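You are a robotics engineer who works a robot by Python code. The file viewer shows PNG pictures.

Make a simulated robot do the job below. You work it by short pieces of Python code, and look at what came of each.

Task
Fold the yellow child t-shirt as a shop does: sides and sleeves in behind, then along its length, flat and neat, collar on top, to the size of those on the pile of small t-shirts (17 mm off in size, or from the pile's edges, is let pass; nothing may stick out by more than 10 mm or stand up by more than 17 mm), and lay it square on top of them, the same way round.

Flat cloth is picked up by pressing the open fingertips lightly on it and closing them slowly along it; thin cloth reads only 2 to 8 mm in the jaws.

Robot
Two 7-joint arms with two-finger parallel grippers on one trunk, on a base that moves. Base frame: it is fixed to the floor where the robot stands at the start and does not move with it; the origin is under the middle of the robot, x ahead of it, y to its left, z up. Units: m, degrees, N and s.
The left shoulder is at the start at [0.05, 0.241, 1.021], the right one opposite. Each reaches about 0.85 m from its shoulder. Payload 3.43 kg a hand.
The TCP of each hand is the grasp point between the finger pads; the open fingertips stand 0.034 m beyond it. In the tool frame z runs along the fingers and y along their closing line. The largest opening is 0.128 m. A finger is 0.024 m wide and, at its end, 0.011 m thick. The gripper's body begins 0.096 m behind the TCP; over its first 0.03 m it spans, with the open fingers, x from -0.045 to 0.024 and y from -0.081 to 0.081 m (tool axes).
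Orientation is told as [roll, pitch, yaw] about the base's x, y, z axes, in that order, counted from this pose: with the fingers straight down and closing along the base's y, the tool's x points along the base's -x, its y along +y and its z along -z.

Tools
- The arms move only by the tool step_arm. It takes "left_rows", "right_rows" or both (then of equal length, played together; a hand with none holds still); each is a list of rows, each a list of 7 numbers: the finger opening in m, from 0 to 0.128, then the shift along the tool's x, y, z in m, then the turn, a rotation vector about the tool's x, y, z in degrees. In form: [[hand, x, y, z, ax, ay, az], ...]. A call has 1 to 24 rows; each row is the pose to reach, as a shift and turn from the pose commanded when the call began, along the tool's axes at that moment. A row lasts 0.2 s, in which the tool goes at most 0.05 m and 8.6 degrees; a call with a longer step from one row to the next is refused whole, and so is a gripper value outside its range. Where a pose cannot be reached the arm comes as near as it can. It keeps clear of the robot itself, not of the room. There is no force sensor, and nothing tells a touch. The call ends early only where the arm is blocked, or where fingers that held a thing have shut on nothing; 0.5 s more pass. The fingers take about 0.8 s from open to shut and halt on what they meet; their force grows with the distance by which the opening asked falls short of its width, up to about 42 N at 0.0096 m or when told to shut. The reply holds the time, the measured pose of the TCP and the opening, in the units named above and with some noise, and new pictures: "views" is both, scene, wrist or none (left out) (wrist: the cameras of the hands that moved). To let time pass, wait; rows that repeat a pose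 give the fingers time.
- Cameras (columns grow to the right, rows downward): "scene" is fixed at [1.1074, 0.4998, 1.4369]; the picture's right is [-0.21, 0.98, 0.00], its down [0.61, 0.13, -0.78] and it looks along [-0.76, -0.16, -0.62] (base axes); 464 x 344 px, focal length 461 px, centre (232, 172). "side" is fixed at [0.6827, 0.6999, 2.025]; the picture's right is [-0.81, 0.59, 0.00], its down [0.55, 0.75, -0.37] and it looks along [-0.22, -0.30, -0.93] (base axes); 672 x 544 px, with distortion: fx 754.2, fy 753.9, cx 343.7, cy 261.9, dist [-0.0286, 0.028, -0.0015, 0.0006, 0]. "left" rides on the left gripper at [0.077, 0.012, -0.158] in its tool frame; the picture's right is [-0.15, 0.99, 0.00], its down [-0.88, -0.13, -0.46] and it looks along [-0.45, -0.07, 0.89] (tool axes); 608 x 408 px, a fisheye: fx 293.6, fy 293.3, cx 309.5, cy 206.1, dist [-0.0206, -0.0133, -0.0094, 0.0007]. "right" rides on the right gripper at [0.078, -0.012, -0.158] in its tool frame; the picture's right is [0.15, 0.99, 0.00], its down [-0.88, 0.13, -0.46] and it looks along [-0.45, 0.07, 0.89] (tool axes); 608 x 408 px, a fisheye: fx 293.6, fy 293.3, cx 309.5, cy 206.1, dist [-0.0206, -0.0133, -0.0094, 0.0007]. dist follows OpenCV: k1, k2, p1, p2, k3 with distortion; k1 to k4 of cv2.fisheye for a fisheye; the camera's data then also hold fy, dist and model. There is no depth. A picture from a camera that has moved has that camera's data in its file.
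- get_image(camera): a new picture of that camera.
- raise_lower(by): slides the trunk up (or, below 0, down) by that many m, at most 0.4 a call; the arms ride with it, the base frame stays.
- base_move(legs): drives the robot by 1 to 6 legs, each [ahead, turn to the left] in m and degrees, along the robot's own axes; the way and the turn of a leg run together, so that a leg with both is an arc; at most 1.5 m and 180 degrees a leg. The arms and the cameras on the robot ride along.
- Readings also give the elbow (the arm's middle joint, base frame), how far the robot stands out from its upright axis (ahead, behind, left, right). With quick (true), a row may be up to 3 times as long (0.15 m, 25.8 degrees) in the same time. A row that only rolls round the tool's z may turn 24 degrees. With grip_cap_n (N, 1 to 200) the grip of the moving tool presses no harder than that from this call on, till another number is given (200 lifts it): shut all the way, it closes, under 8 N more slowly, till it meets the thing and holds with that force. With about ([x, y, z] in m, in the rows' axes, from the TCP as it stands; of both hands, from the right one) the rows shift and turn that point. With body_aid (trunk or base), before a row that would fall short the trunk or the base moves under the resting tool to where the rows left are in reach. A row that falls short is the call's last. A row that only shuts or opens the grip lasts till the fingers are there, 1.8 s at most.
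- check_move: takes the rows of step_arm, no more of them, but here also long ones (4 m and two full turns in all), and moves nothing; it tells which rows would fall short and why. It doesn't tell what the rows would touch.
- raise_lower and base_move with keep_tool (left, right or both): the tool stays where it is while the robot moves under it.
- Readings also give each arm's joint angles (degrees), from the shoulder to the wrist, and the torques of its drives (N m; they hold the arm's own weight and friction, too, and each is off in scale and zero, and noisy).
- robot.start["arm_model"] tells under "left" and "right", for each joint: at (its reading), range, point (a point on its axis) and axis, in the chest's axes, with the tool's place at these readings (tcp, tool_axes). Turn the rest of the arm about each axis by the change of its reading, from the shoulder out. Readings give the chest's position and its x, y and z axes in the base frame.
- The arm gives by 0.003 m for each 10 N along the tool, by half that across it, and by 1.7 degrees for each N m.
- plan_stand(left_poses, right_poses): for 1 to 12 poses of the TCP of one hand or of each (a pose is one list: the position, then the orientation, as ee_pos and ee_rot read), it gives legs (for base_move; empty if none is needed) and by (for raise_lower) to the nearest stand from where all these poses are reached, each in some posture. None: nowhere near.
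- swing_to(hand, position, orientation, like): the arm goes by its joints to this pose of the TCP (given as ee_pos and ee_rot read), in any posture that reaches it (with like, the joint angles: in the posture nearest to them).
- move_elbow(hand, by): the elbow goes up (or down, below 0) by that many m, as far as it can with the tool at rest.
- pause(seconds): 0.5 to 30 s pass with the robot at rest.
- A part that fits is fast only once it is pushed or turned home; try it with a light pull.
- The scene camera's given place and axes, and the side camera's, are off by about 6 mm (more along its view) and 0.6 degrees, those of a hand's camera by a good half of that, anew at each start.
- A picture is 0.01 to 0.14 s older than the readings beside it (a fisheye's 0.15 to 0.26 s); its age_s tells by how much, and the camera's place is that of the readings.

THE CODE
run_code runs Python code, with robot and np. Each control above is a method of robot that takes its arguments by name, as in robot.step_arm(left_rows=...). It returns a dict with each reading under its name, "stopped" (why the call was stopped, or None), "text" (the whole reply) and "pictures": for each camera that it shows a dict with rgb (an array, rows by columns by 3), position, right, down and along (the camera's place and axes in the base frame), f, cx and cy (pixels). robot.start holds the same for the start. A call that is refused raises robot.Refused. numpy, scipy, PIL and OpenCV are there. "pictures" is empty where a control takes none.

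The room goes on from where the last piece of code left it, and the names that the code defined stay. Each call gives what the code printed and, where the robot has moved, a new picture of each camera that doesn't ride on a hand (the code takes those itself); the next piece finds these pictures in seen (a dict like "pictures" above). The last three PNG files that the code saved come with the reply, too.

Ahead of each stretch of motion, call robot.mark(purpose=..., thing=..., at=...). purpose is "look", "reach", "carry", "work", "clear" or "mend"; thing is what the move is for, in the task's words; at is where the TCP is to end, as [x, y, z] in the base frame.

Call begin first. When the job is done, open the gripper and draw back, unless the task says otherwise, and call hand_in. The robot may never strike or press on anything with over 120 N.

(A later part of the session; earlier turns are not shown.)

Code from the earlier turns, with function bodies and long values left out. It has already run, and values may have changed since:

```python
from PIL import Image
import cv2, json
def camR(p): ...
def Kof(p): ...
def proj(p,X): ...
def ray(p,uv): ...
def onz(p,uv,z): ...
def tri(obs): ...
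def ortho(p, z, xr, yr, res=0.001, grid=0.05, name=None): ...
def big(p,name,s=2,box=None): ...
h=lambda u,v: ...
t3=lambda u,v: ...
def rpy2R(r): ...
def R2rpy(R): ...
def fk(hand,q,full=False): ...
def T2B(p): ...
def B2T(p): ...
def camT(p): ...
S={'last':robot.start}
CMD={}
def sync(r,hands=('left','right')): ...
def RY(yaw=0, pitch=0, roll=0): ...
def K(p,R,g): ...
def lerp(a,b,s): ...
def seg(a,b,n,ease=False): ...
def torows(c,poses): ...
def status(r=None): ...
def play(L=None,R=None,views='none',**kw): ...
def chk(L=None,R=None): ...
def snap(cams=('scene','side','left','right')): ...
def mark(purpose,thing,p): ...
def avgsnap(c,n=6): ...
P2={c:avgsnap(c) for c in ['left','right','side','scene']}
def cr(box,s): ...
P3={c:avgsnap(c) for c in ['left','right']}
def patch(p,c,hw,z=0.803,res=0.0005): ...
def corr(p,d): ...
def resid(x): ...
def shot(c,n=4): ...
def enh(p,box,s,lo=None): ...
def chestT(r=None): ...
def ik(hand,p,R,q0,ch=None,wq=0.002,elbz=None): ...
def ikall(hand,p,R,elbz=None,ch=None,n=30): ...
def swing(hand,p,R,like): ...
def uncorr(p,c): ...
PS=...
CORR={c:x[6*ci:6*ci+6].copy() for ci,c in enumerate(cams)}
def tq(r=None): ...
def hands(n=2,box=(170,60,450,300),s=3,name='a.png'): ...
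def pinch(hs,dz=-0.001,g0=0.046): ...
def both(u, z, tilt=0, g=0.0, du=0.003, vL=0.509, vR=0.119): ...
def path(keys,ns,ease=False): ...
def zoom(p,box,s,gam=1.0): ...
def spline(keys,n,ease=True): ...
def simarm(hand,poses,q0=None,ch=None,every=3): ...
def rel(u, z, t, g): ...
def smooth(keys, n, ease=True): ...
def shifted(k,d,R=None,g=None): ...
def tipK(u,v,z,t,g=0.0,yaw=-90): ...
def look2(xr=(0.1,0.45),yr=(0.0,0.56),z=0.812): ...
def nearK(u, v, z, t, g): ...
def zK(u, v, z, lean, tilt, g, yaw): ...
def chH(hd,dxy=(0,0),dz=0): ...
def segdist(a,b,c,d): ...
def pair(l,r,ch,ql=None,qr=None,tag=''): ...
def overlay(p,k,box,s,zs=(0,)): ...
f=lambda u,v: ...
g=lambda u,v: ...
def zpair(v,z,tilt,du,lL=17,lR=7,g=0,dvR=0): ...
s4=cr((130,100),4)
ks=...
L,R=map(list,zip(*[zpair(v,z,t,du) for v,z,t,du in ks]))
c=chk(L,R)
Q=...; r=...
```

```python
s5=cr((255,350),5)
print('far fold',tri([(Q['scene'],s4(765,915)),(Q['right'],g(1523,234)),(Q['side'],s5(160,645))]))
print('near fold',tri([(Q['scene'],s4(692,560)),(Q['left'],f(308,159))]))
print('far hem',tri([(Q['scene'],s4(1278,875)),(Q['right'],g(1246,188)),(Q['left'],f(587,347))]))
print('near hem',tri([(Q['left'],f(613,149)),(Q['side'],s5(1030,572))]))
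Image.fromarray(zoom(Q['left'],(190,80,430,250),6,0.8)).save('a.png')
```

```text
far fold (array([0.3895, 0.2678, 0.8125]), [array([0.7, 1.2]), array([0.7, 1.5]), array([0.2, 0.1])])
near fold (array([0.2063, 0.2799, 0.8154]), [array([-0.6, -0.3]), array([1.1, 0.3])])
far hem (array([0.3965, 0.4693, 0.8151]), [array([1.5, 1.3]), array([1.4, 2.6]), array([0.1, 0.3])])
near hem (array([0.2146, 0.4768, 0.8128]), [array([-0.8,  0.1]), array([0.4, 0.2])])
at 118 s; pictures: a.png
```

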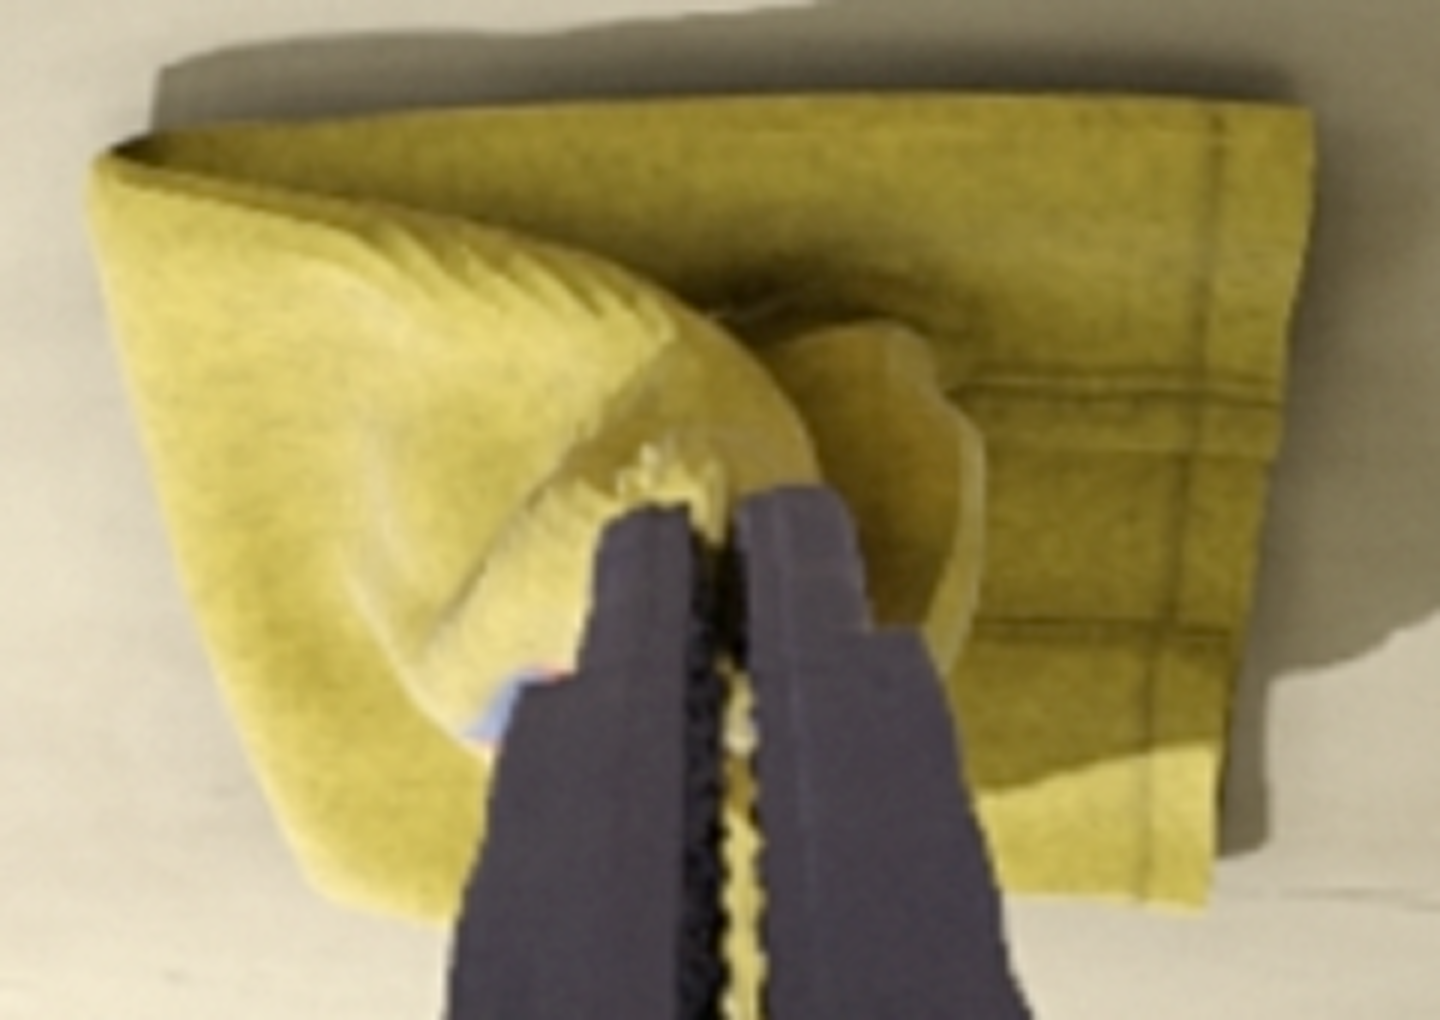

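```python
print('tail apex',tri([(Q['scene'],s4(880,695)),(Q['side'],s5(466,553))]))
print('tail base',tri([(Q['scene'],s4(833,689)),(Q['side'],s5(447,492))]),tri([(Q['scene'],s4(856,738)),(Q['side'],s5(422,560))]))
PP={'L2':corr(P2['left'],CORR['left']),'R2':corr(P2['right'],CORR['right']),'L3':corr(P3['left'],CORR['left']),'L4':corr(PS[11][1],CORR['left']),'sc':corr(P2['scene'],CORR['scene'])}
ims=[ortho(PP[k],0.835,(-0.22,0.07),(0.68,0.95),res=0.0005,grid=0.02) for k in ('L2','L3','L4')]
Image.fromarray(np.hstack(ims)).save('a.png')
Image.fromarray(np.hstack([zoom(PP['L4'],(440,0,580,100),7),zoom(PP['L3'],(385,20,545,220),4)[:700]])).save('b.png')
```

```text
tail apex (array([0.3147, 0.3307, 0.8443]), [array([0.3, 0.1]), array([-0.1, -0.2])])
tail base (array([0.3026, 0.3154, 0.8359]), [array([-0.2, -0.1]), array([0.1, 0.2])]) (array([0.323 , 0.3202, 0.8291]), [array([0., 0.]), array([-0.,  0.])])
at 118 s; pictures: a.png, b.png
```

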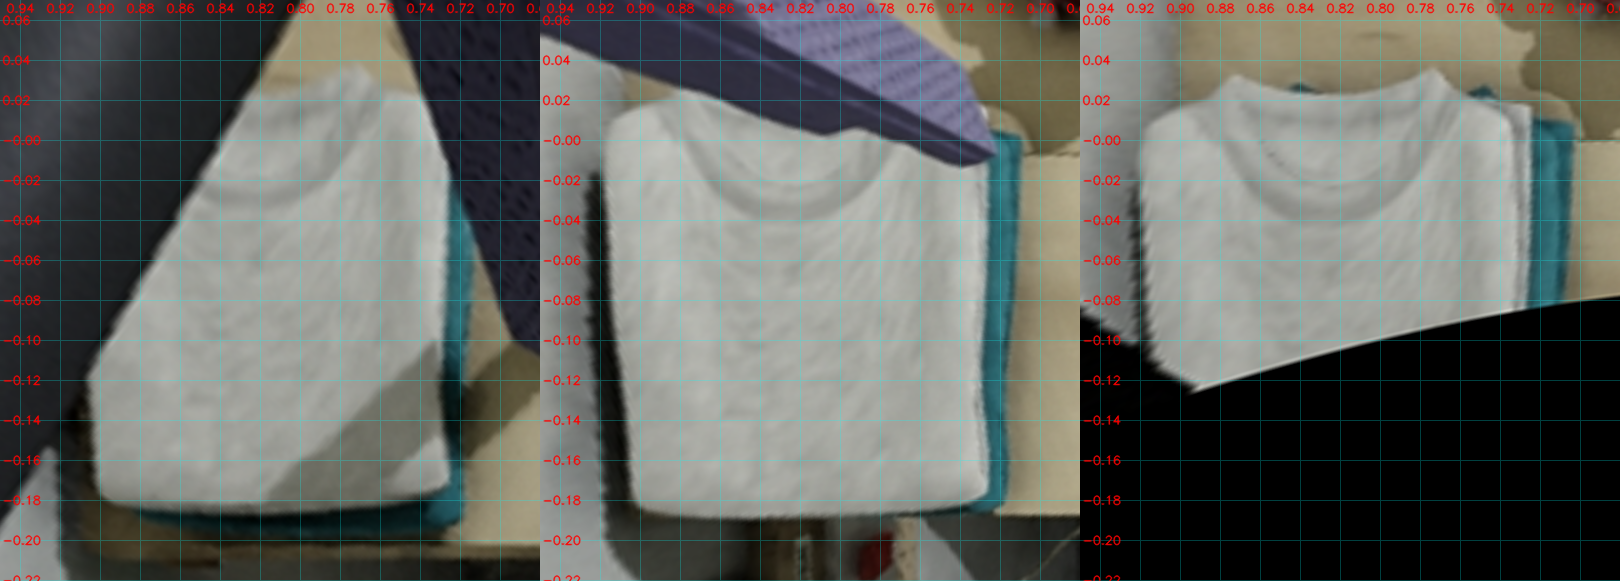

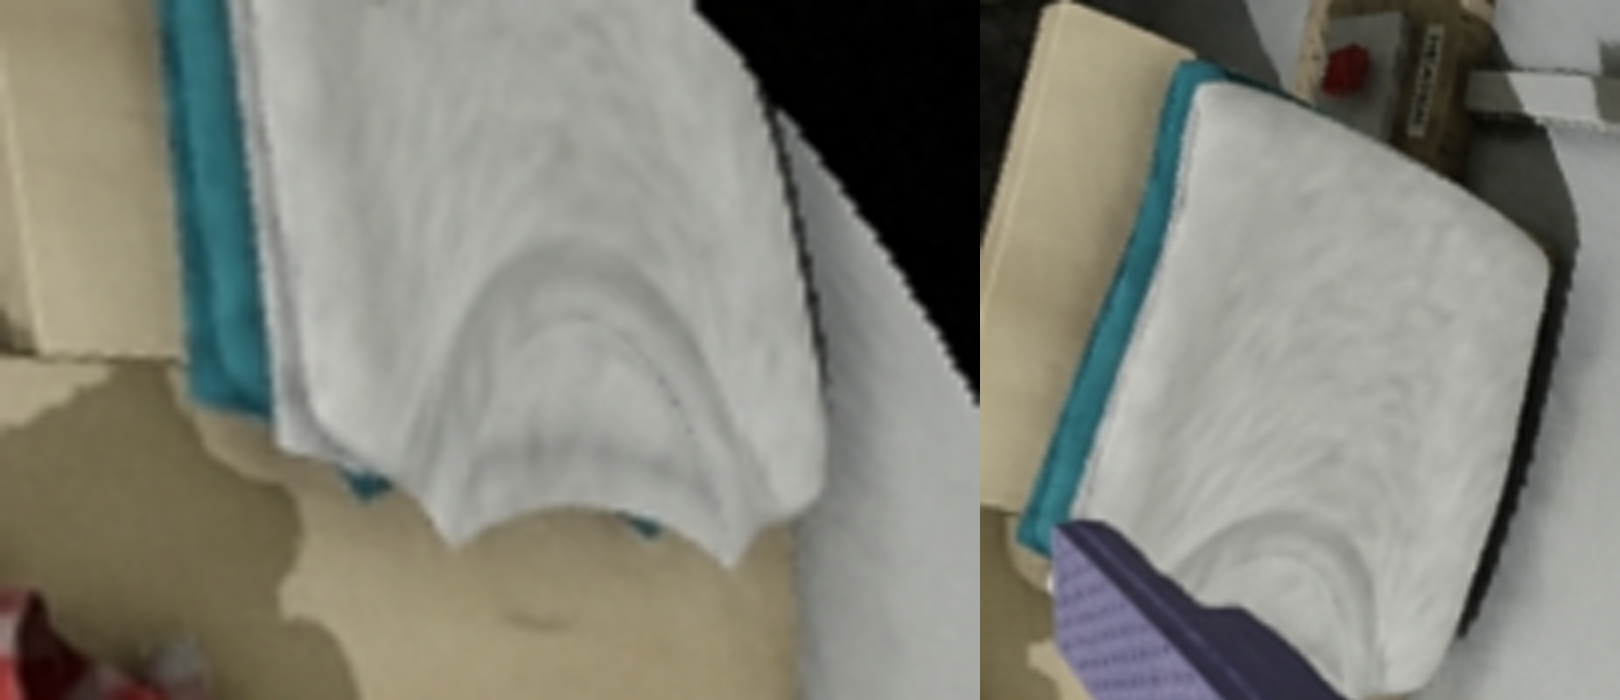

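```python
ks=spline([[0.398,0.903,11,0.011],[0.411,0.875,13,0.012],[0.425,0.848,15,0.013],[0.438,0.826,17,0.014]],8)
L,R=map(list,zip(*[zpair(v,z,t,du) for v,z,t,du in ks]))
c=chk(L,R)
def look3():
    Q=hands(n=3,box=(120,40,500,300),s=2.4,name='b.png')
    Q['scene']=shot('scene'); Q['side']=shot('side')
    big(Q['scene'],'a.png',6,(270,190,464,344)); return Q
if 'every row is in reach' in c['text']:
    mark('work','yellow child t-shirt',L[-1]['p'])
    r=play(L,R); status(); Q=look3()
```

```text
every row is in reach
left T [0.2256 0.448  0.8581] err [0.6 0.5 0. ] rpy [-17.9 -16.3   5.3] w 0.004 q [72.9, 27.1, -90.7, 100.6, 71.0, -60.6, 52.4] elb [-0.0539  0.7266  1.108 ]
right T [0.3755 0.4475 0.859 ] err [-0.3 -0.3  0.7] rpy [  17.     6.7 -178.1] w 0.0036 q [86.0, -14.1, -124.7, 23.9, -74.4, 84.8, 62.0] elb [0.1882 0.272  1.16  ]
t 122.9 base T [-0.1861  0.2564] 25.8 chest z 1.1918 out [0.69, 0.28, 0.42, 0.3] stopped None
at 123 s; pictures: scene, side, b.png, a.png
```

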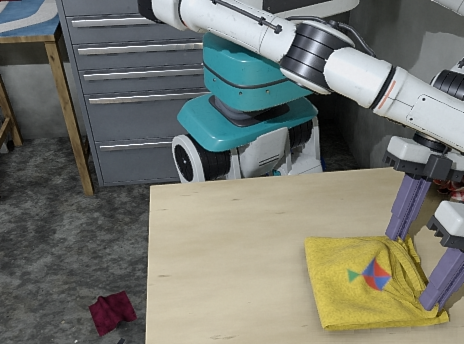

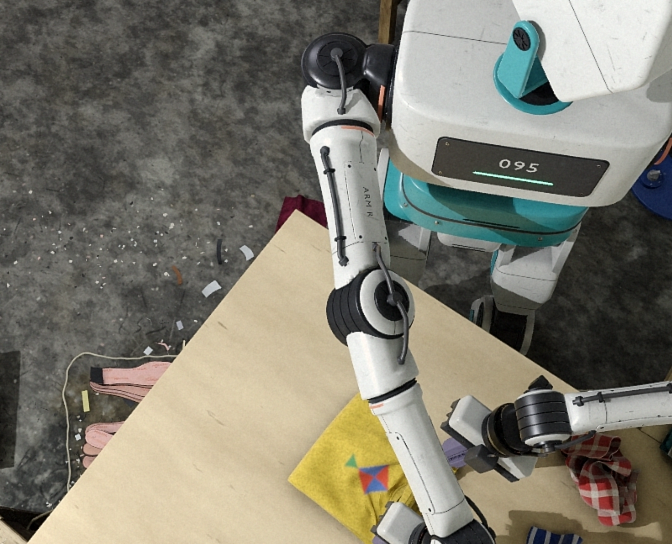

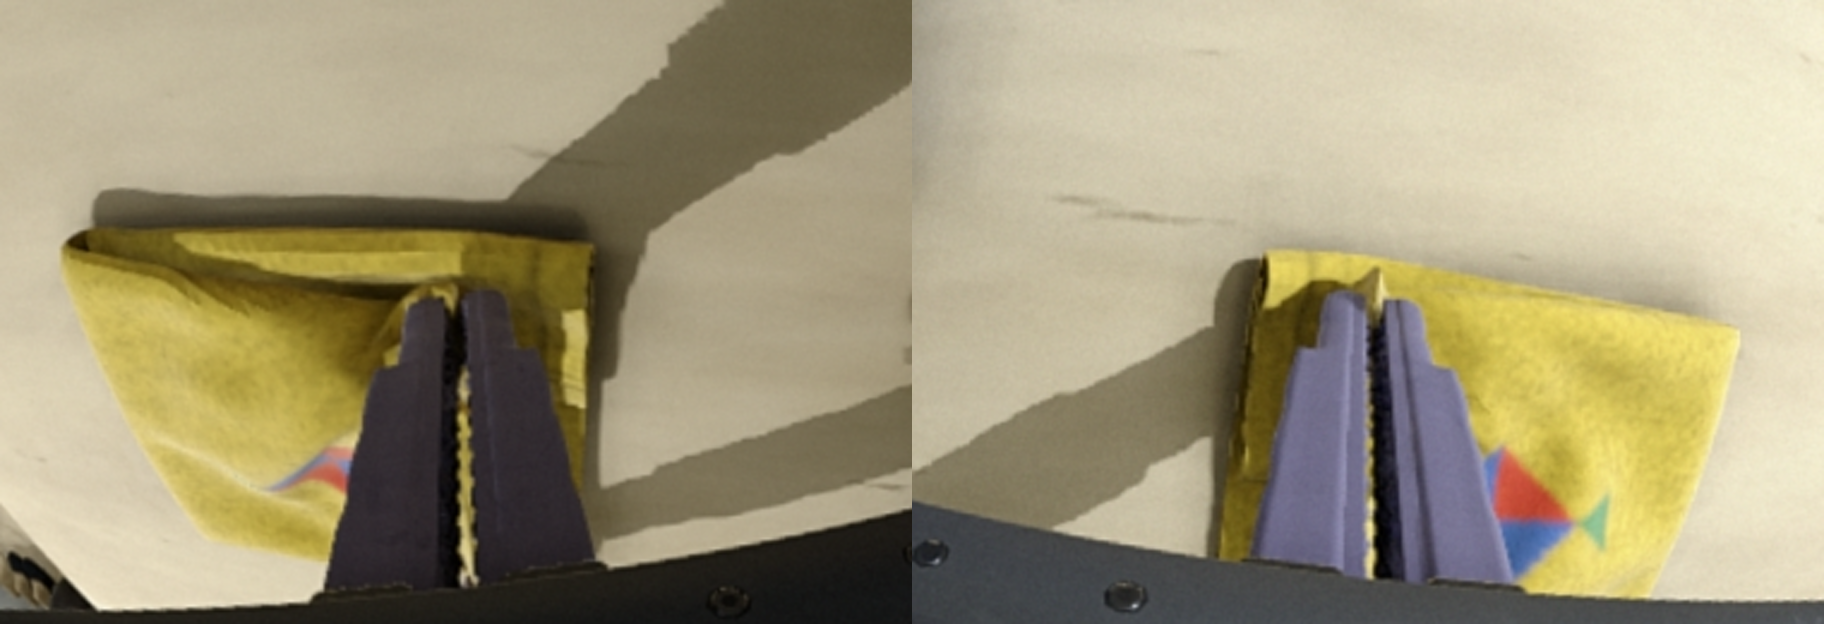

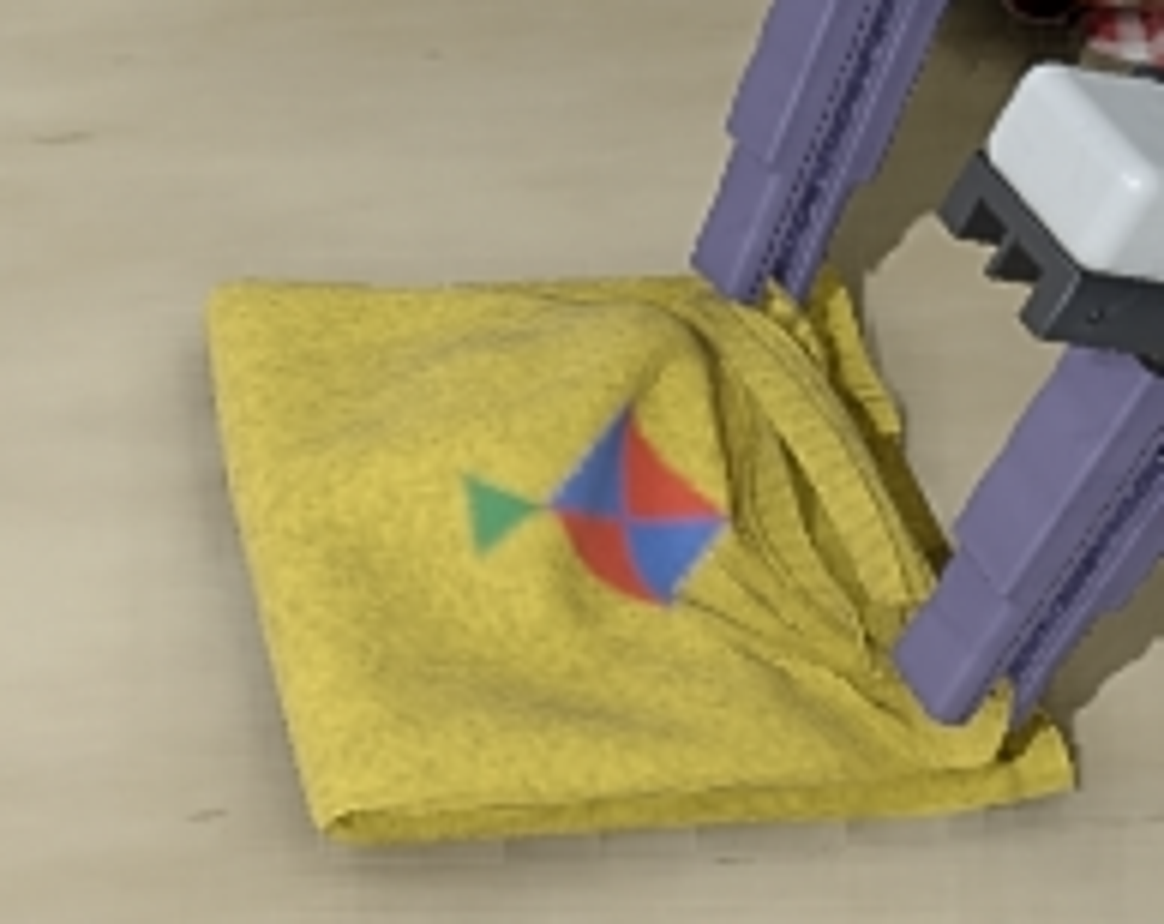

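```python
def colpts(p,box):
    im=p['rgb'][box[1]:box[3],box[0]:box[2]].astype(np.float32)
    im=cv2.resize(im,None,fx=8,fy=8,interpolation=cv2.INTER_CUBIC)
    r,g_,b=im[...,0],im[...,1],im[...,2]
    out={}
    for n,m in (('red',(r>1.6*g_)&(r>90)),('blue',(b>1.25*r)&(b>1.15*g_)&(b>90)&(g_>r)),('green',(g_>1.2*r)&(g_>1.1*b))):
        k,lab,st,ce=cv2.connectedComponentsWithStats(cv2.erode(m.astype(np.uint8),np.ones((5,5))))
        out[n]=[(np.round((ce[i]+0.5)/8-0.5+box[:2],1),st[i,4]//64) for i in range(1,k) if st[i,4]>300]
    return out
print(colpts(Q['scene'],(335,250,400,300))); print(colpts(Q['side'],(335,445,400,505)))
Image.fromarray(np.hstack([zoom(Q['side'],(320,430,420,530),8),zoom(Q['scene'],(325,225,425,325),8)])).save('a.png')
```

```text
{'red': [(array([378.9, 270.5]), np.int32(111)), (array([370.3, 281.4]), np.int32(86))], 'blue': [(array([368.8, 269.5]), np.int32(58)), (array([381. , 281.5]), np.int32(80))], 'green': [(array([352. , 274.9]), np.int32(53))]}
{'red': [(array([383.1, 476. ]), np.int32(145)), (array([364.8, 479.4]), np.int32(142))], 'blue': [(array([372.2, 469.8]), np.int32(72)), (array([374.9, 486.1]), np.int32(105))], 'green': [(array([351.5, 462.1]), np.int32(47))]}
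at 123 s; pictures: a.png
```

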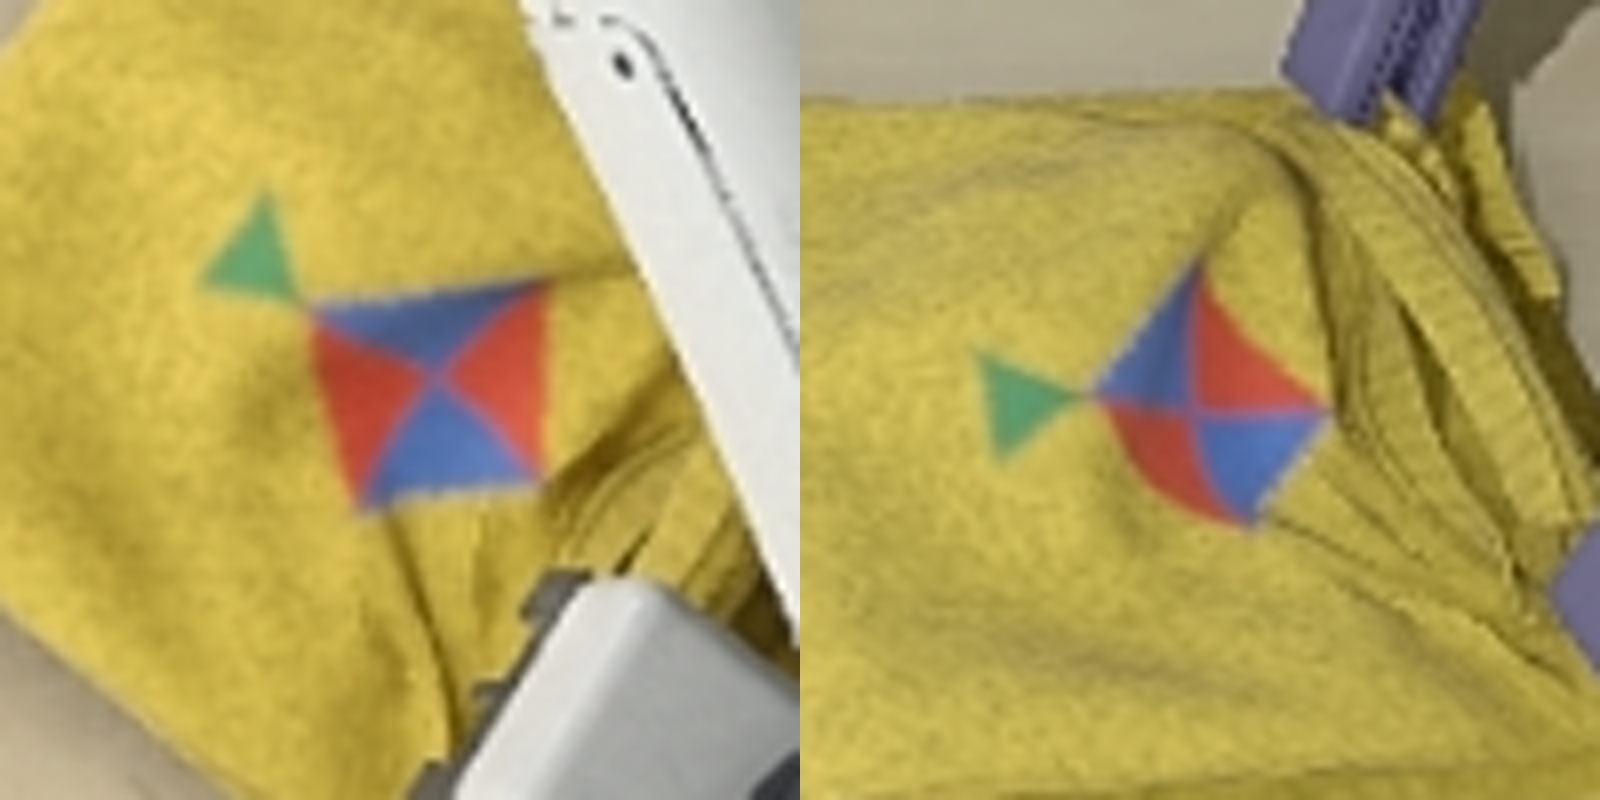

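```python
sd8=cr((320,430),8); sc8=lambda u,v:cr((325,225),8)(u-800,v)
for n,a,b in (('centre',(437,378),(1195,415)),('near',(550,278),(1200,255)),('far',(362,517),(1255,528)),('top',(543,484),(1337,412)),('apex',(305,307),(1088,397)),('baseN',(268,190),(975,350)),('baseF',(200,287),(998,465))):
    print(n,tri([(Q['side'],sd8(*a)),(Q['scene'],sc8(*b))]))
```

```text
centre (array([0.3097, 0.377 , 0.8239]), [array([-0.1, -0.2]), array([0.2, 0.1])])
near (array([0.2836, 0.3843, 0.8427]), [array([-0.2, -0.5]), array([0.5, 0.2])])
far (array([0.3388, 0.3795, 0.8239]), [array([-0.2, -0.5]), array([0.5, 0.3])])
top (array([0.3146, 0.4048, 0.8272]), [array([-0.1, -0.1]), array([0.1, 0.1])])
apex (array([0.315 , 0.3495, 0.8401]), [array([-0.1, -0.2]), array([0.2, 0.1])])
baseN (array([0.3009, 0.3308, 0.84  ]), [array([-0.2, -0.5]), array([0.5, 0.2])])
baseF (array([0.3225, 0.3301, 0.8304]), [array([-0.1, -0.3]), array([0.4, 0.2])])
at 123 s; pictures: none, as the robot has not moved
```

```python
def zrel(v,z,t,g):  # (v,z): inner tip of the finger on the -v side
    a=np.radians(t); return zpair(v+np.cos(a)*g/2,z-np.sin(a)*g/2,t,0.014+(v-0.438)*0.04,g=g)
keys=[zrel(0.424,0.833,14,0.022),zrel(0.436,0.831,6,0.026),zrel(0.456,0.826,-2,0.028),zrel(0.478,0.823,-6,0.028),zrel(0.498,0.823,-9,0.028),zrel(0.495,0.885,-9,0.04)]
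L,R=path(keys,[3,2,2,2,2,4]); c=chk(L,R)
if 'every row is in reach' in c['text']:
    mark('clear','yellow child t-shirt',L[-1]['p'])
    r=play(L,R); status(); Q=look3()
```

```text
every row is in reach
left T [0.2277 0.5097 0.9208] err [ 0.4  0.  -0.4] rpy [  9.5 -16.7  -3. ] w 0.0399 q [86.4, 21.9, -94.8, 103.5, 66.2, -83.1, 56.9] elb [-0.023   0.7119  1.172 ]
right T [0.3776 0.5093 0.9213] err [-0.5 -0.2 -0.2] rpy [ -9.1   7.  178.7] w 0.0399 q [96.1, 2.5, -112.9, 52.2, -75.1, 65.5, 73.7] elb [0.2378 0.2003 1.218 ]
t 126.8 base T [-0.1861  0.2564] 25.8 chest z 1.1923 out [0.68, 0.28, 0.39, 0.31] stopped None
at 127 s; pictures: scene, side, b.png, a.png
```

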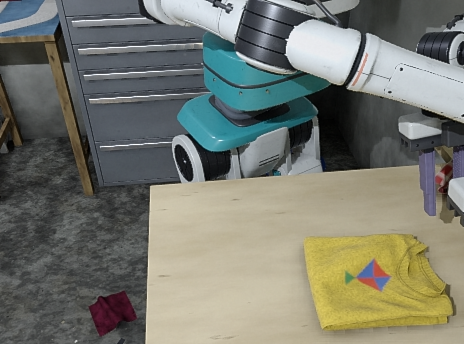

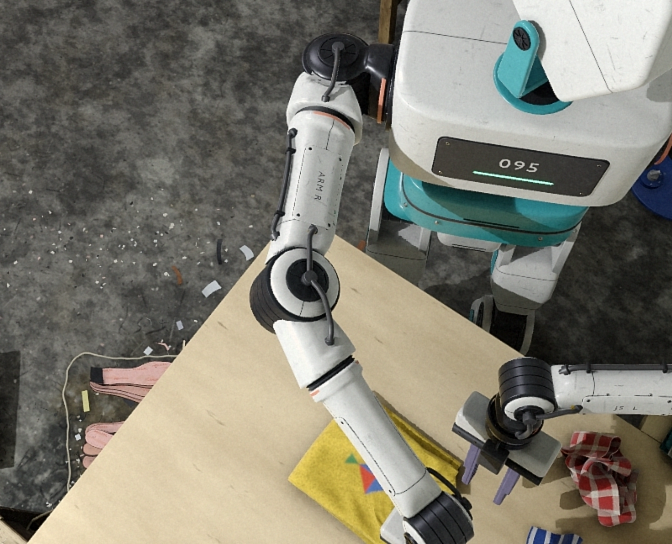

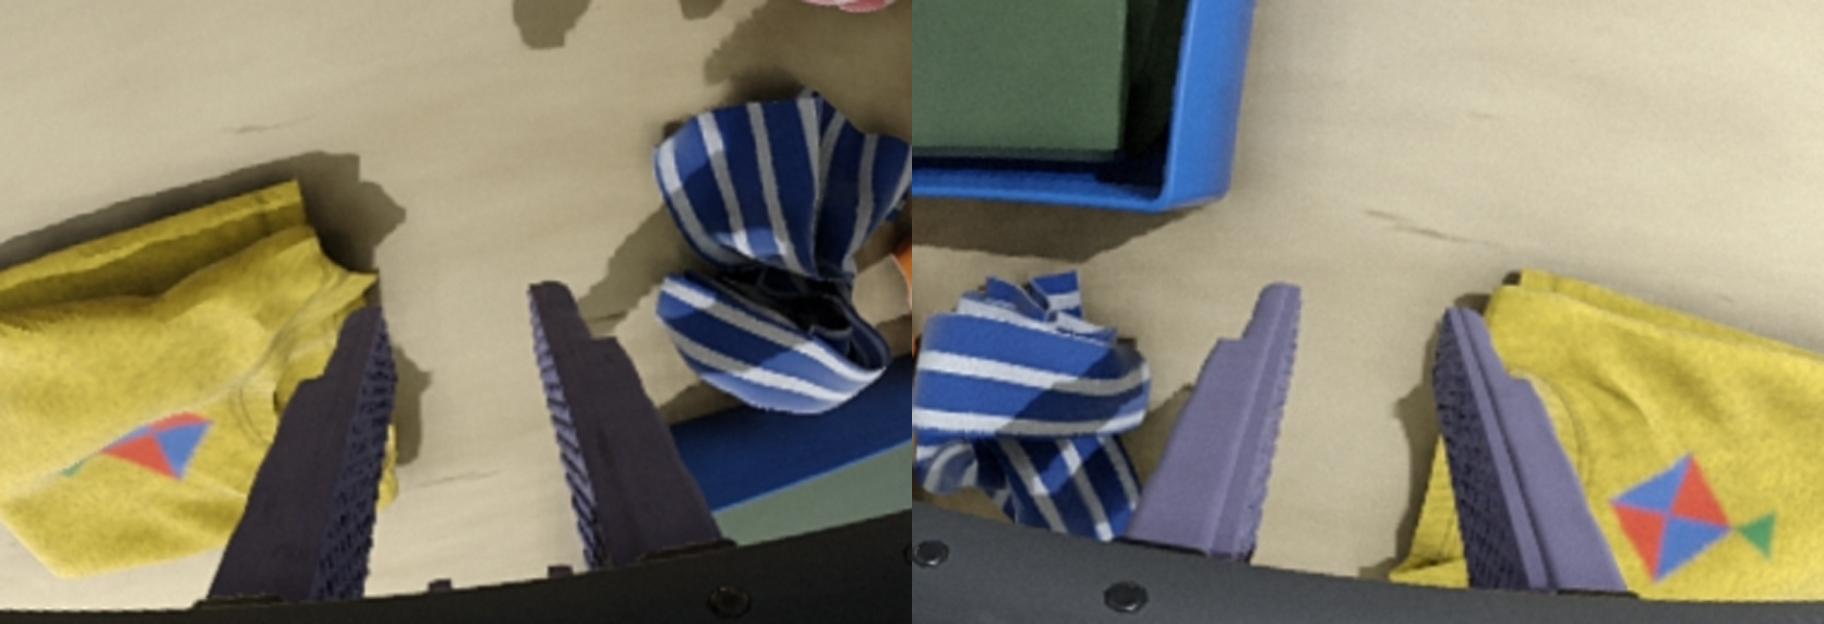

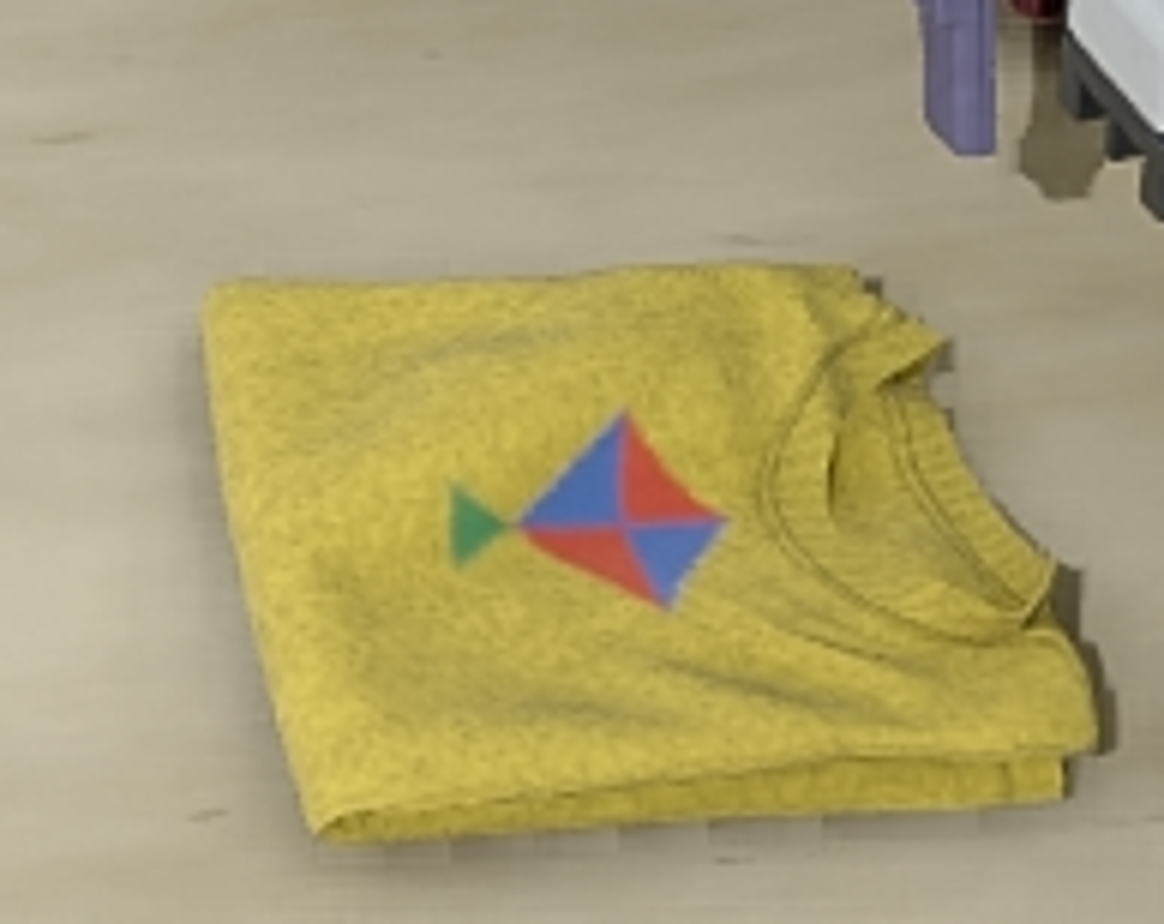

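```python
Q={c:shot(c,10) for c in ['left','right','side','scene']}; Q8=Q
def sweep(ps,xr,yr,zs,res=0.001,win=9,masks=None):
    from scipy.ndimage import gaussian_filter
    out=[]
    def feat(p,z):
        im=ortho(p,z,xr,yr,res=res,grid=0).astype(np.float32)
        ok=(im[...,0]>1.5*im[...,2])&(im[...,1]>1.35*im[...,2])&(im[...,0]>40)
        L=np.log(im[...,0]+im[...,1]+20); L=gaussian_filter(L,0.9)-gaussian_filter(L,3.0)
        return L,ok
    for z in zs:
        F=[feat(p,z) for p in ps]; num=0;den=0
        for i in range(len(ps)):
            for j in range(i):
                a,oa=F[i];b,ob=F[j]; w=(gaussian_filter((oa&ob).astype(np.float32),3)>0.9).astype(np.float32)
                G=lambda x:gaussian_filter(x*w,win*0.5)
                n=G(a*b)/np.sqrt(G(a*a)*G(b*b)+1e-10); ww=gaussian_filter(w,win*0.5)
                num=num+n*ww; den=den+ww
        out.append(num/(den+0.3))
    out=gaussian_filter(np.array(out),(0.7,1,1)); return np.array(zs)[out.argmax(0)],out.max(0)
def showH(H,C,ref,xr,yr,name,z0=0.801,res=0.001,s=3,thr=0.25):
    col=cv2.applyColorMap(np.clip((H-z0)/0.05*255,0,255).astype(np.uint8),cv2.COLORMAP_TURBO)[...,::-1].copy(); col[C<thr]=0
    col=cv2.resize(col,None,fx=s,fy=s,interpolation=cv2.INTER_NEAREST)
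    for i in range(10,H.shape[0],15):
        for j in range(10,H.shape[1],15):
            if C[i,j]>thr: cv2.putText(col,f'{(H[i,j]-z0)*1000:.0f}',(j*s-9,i*s+4),0,0.42,(255,255,255),1,cv2.LINE_AA)
    o=ortho(ref,z0+0.025,xr,yr,res=res/s,grid=0.02); hh=min(o.shape[0],col.shape[0])
    Image.fromarray(np.hstack([o[:hh],col[:hh]])).save(name)
xr,yr=(0.18,0.42),(0.24,0.52)
H,C=sweep([Q['left'],Q['right'],Q['scene'],Q['side']],xr,yr,np.arange(0.803,0.862,0.0015),win=12)
showH(H,C,Q['scene'],xr,yr,'a.png')
Image.fromarray(np.hstack([zoom(Q['left'],(40,80,300,300),4,0.8),zoom(Q['right'],(290,110,490,330),4,0.9)])).save('b.png')
```

```text
at 127 s; pictures: a.png, b.png
```

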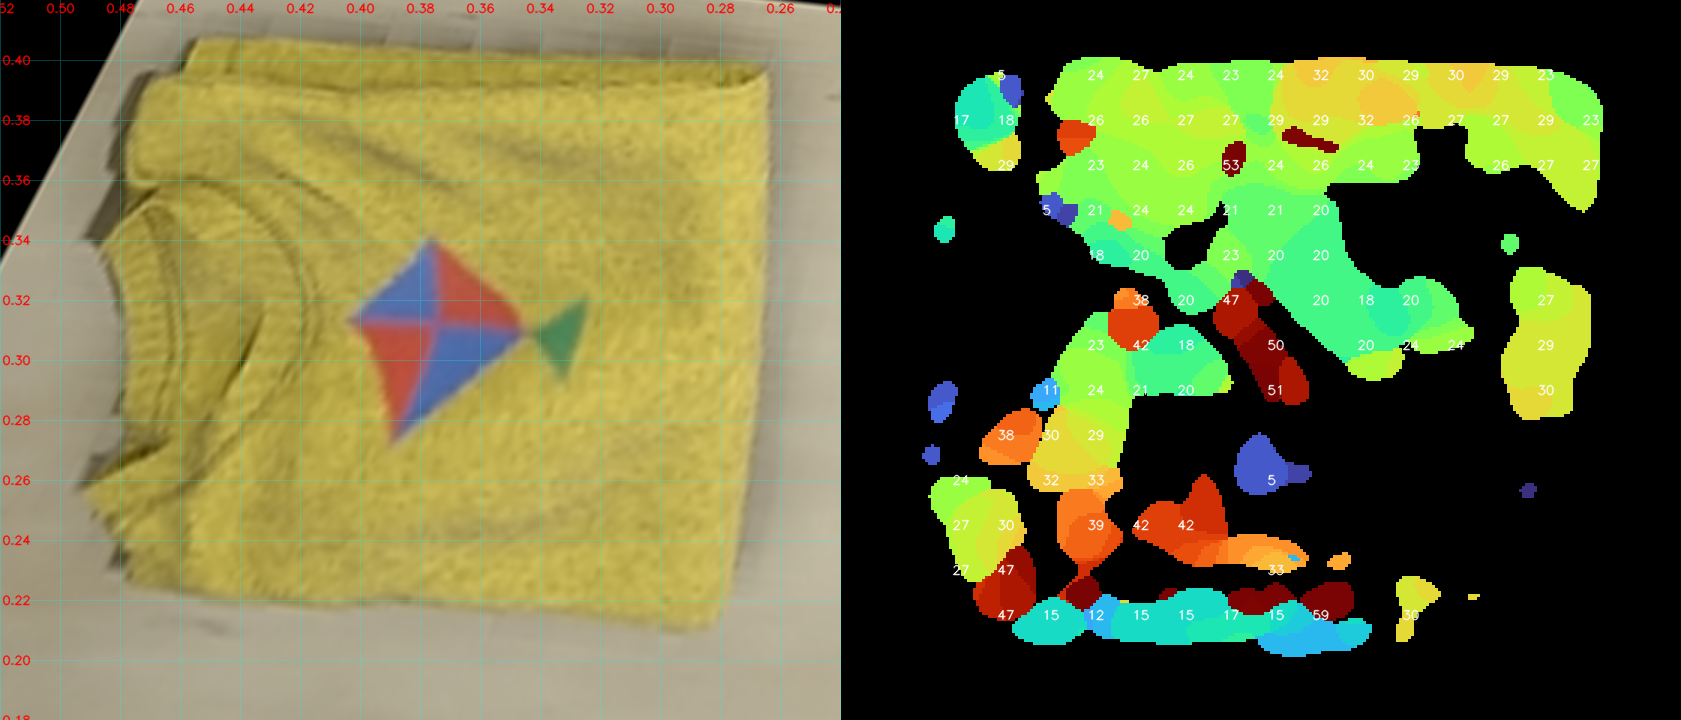

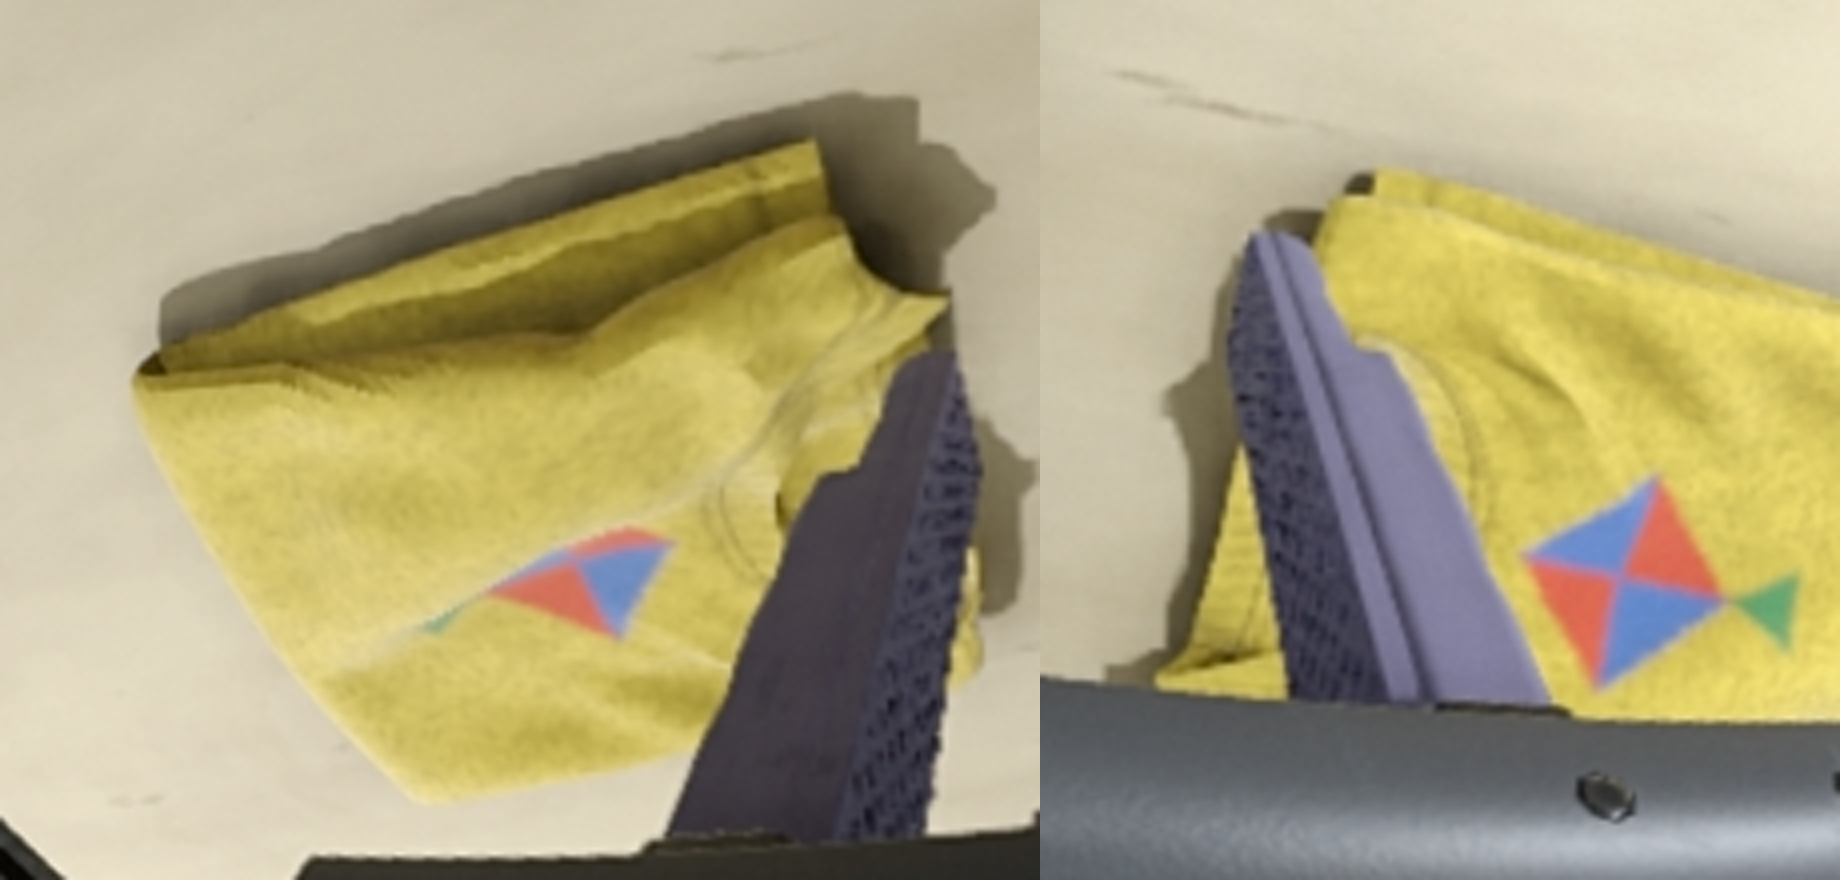

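```python
g0=0.058
L=smooth([CMD['left'],zK(0.275,0.41,0.88,11,-2,0.054,0),zK(0.287,0.382,0.852,10,0,g0,0)],9)
L+=smooth([L[-1],zK(0.285,0.382,0.832,10,0,g0,0),zK(0.272,0.382,0.825,10,0,g0,0),zK(0.256,0.382,0.822,10,0,g0,0),zK(0.254,0.382,0.814,10,0,g0,0)],9)
L+=[L[-1]]; L+=smooth([L[-1],zK(0.252,0.382,0.845,10,0,g0,0),zK(0.245,0.382,0.885,10,0,g0,0)],5)
R=smooth([CMD['right'],zK(0.40,0.36,0.93,5,-4,0.04,180),zK(0.33,0.10,0.95,0,0,0.04,180)],14); R+=[R[-1]]*(len(L)-len(R))
L=[CMD['left']]*2+L[:]; R+=[R[-1]]*2
c=chk(L,R)
if 'every row is in reach' in c['text']:
    mark('mend','yellow child t-shirt',zK(0.254,0.382,0.814,10,0,g0,0)['p'])
    r=play(L[:21],R[:21]); tq(); status(); Qp=hands(n=2,name='c.png')
    r=play(L[21:],R[21:]); tq()
    Q={c:shot(c,8) for c in ['left','right','side','scene']}
    H,C=sweep([Q['left'],Q['right'],Q['scene'],Q['side']],xr,yr,np.arange(0.803,0.862,0.0015),win=12)
    showH(H,C,Q['scene'],xr,yr,'a.png'); big(Q['left'],'b.png',3,(100,20,520,300))
```

```text
every row is in reach
tq [12.23, -0.58, 4.7, 1.91, 0.26, -0.04, 0.05] [8.77, -4.38, 6.07, -1.8, -0.01, 0.01, 0.02]
left T [0.2488 0.3822 0.8494] err [0.7 0.2 1.9] rpy [ -0.1 -10.1  -0.1] w 0.0578 q [77.3, 2.4, -95.2, 83.6, 69.4, -77.5, 58.4] elb [0.0298 0.6213 1.122 ]
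right T [0.3296 0.0998 0.9842] err [-0.4 -0.2  0.2] rpy [  0.1  -0.1 179.9] w 0.0399 q [121.4, 72.5, -121.2, 112.5, -82.0, 85.7, 62.8] elb [ 0.1751 -0.1564  1.24  ]
t 131.1 base T [-0.1861  0.2564] 25.8 chest z 1.1921 out [0.5, 0.28, 0.3, 0.6] stopped None
tq [14.29, 0.56, 6.79, 1.3, -0.09, 0.2, 0.1] [8.53, -3.98, 6.0, -1.24, 0.06, 0.09, 0.02]
at 133 s; pictures: scene, side, c.png, a.png, b.png
```

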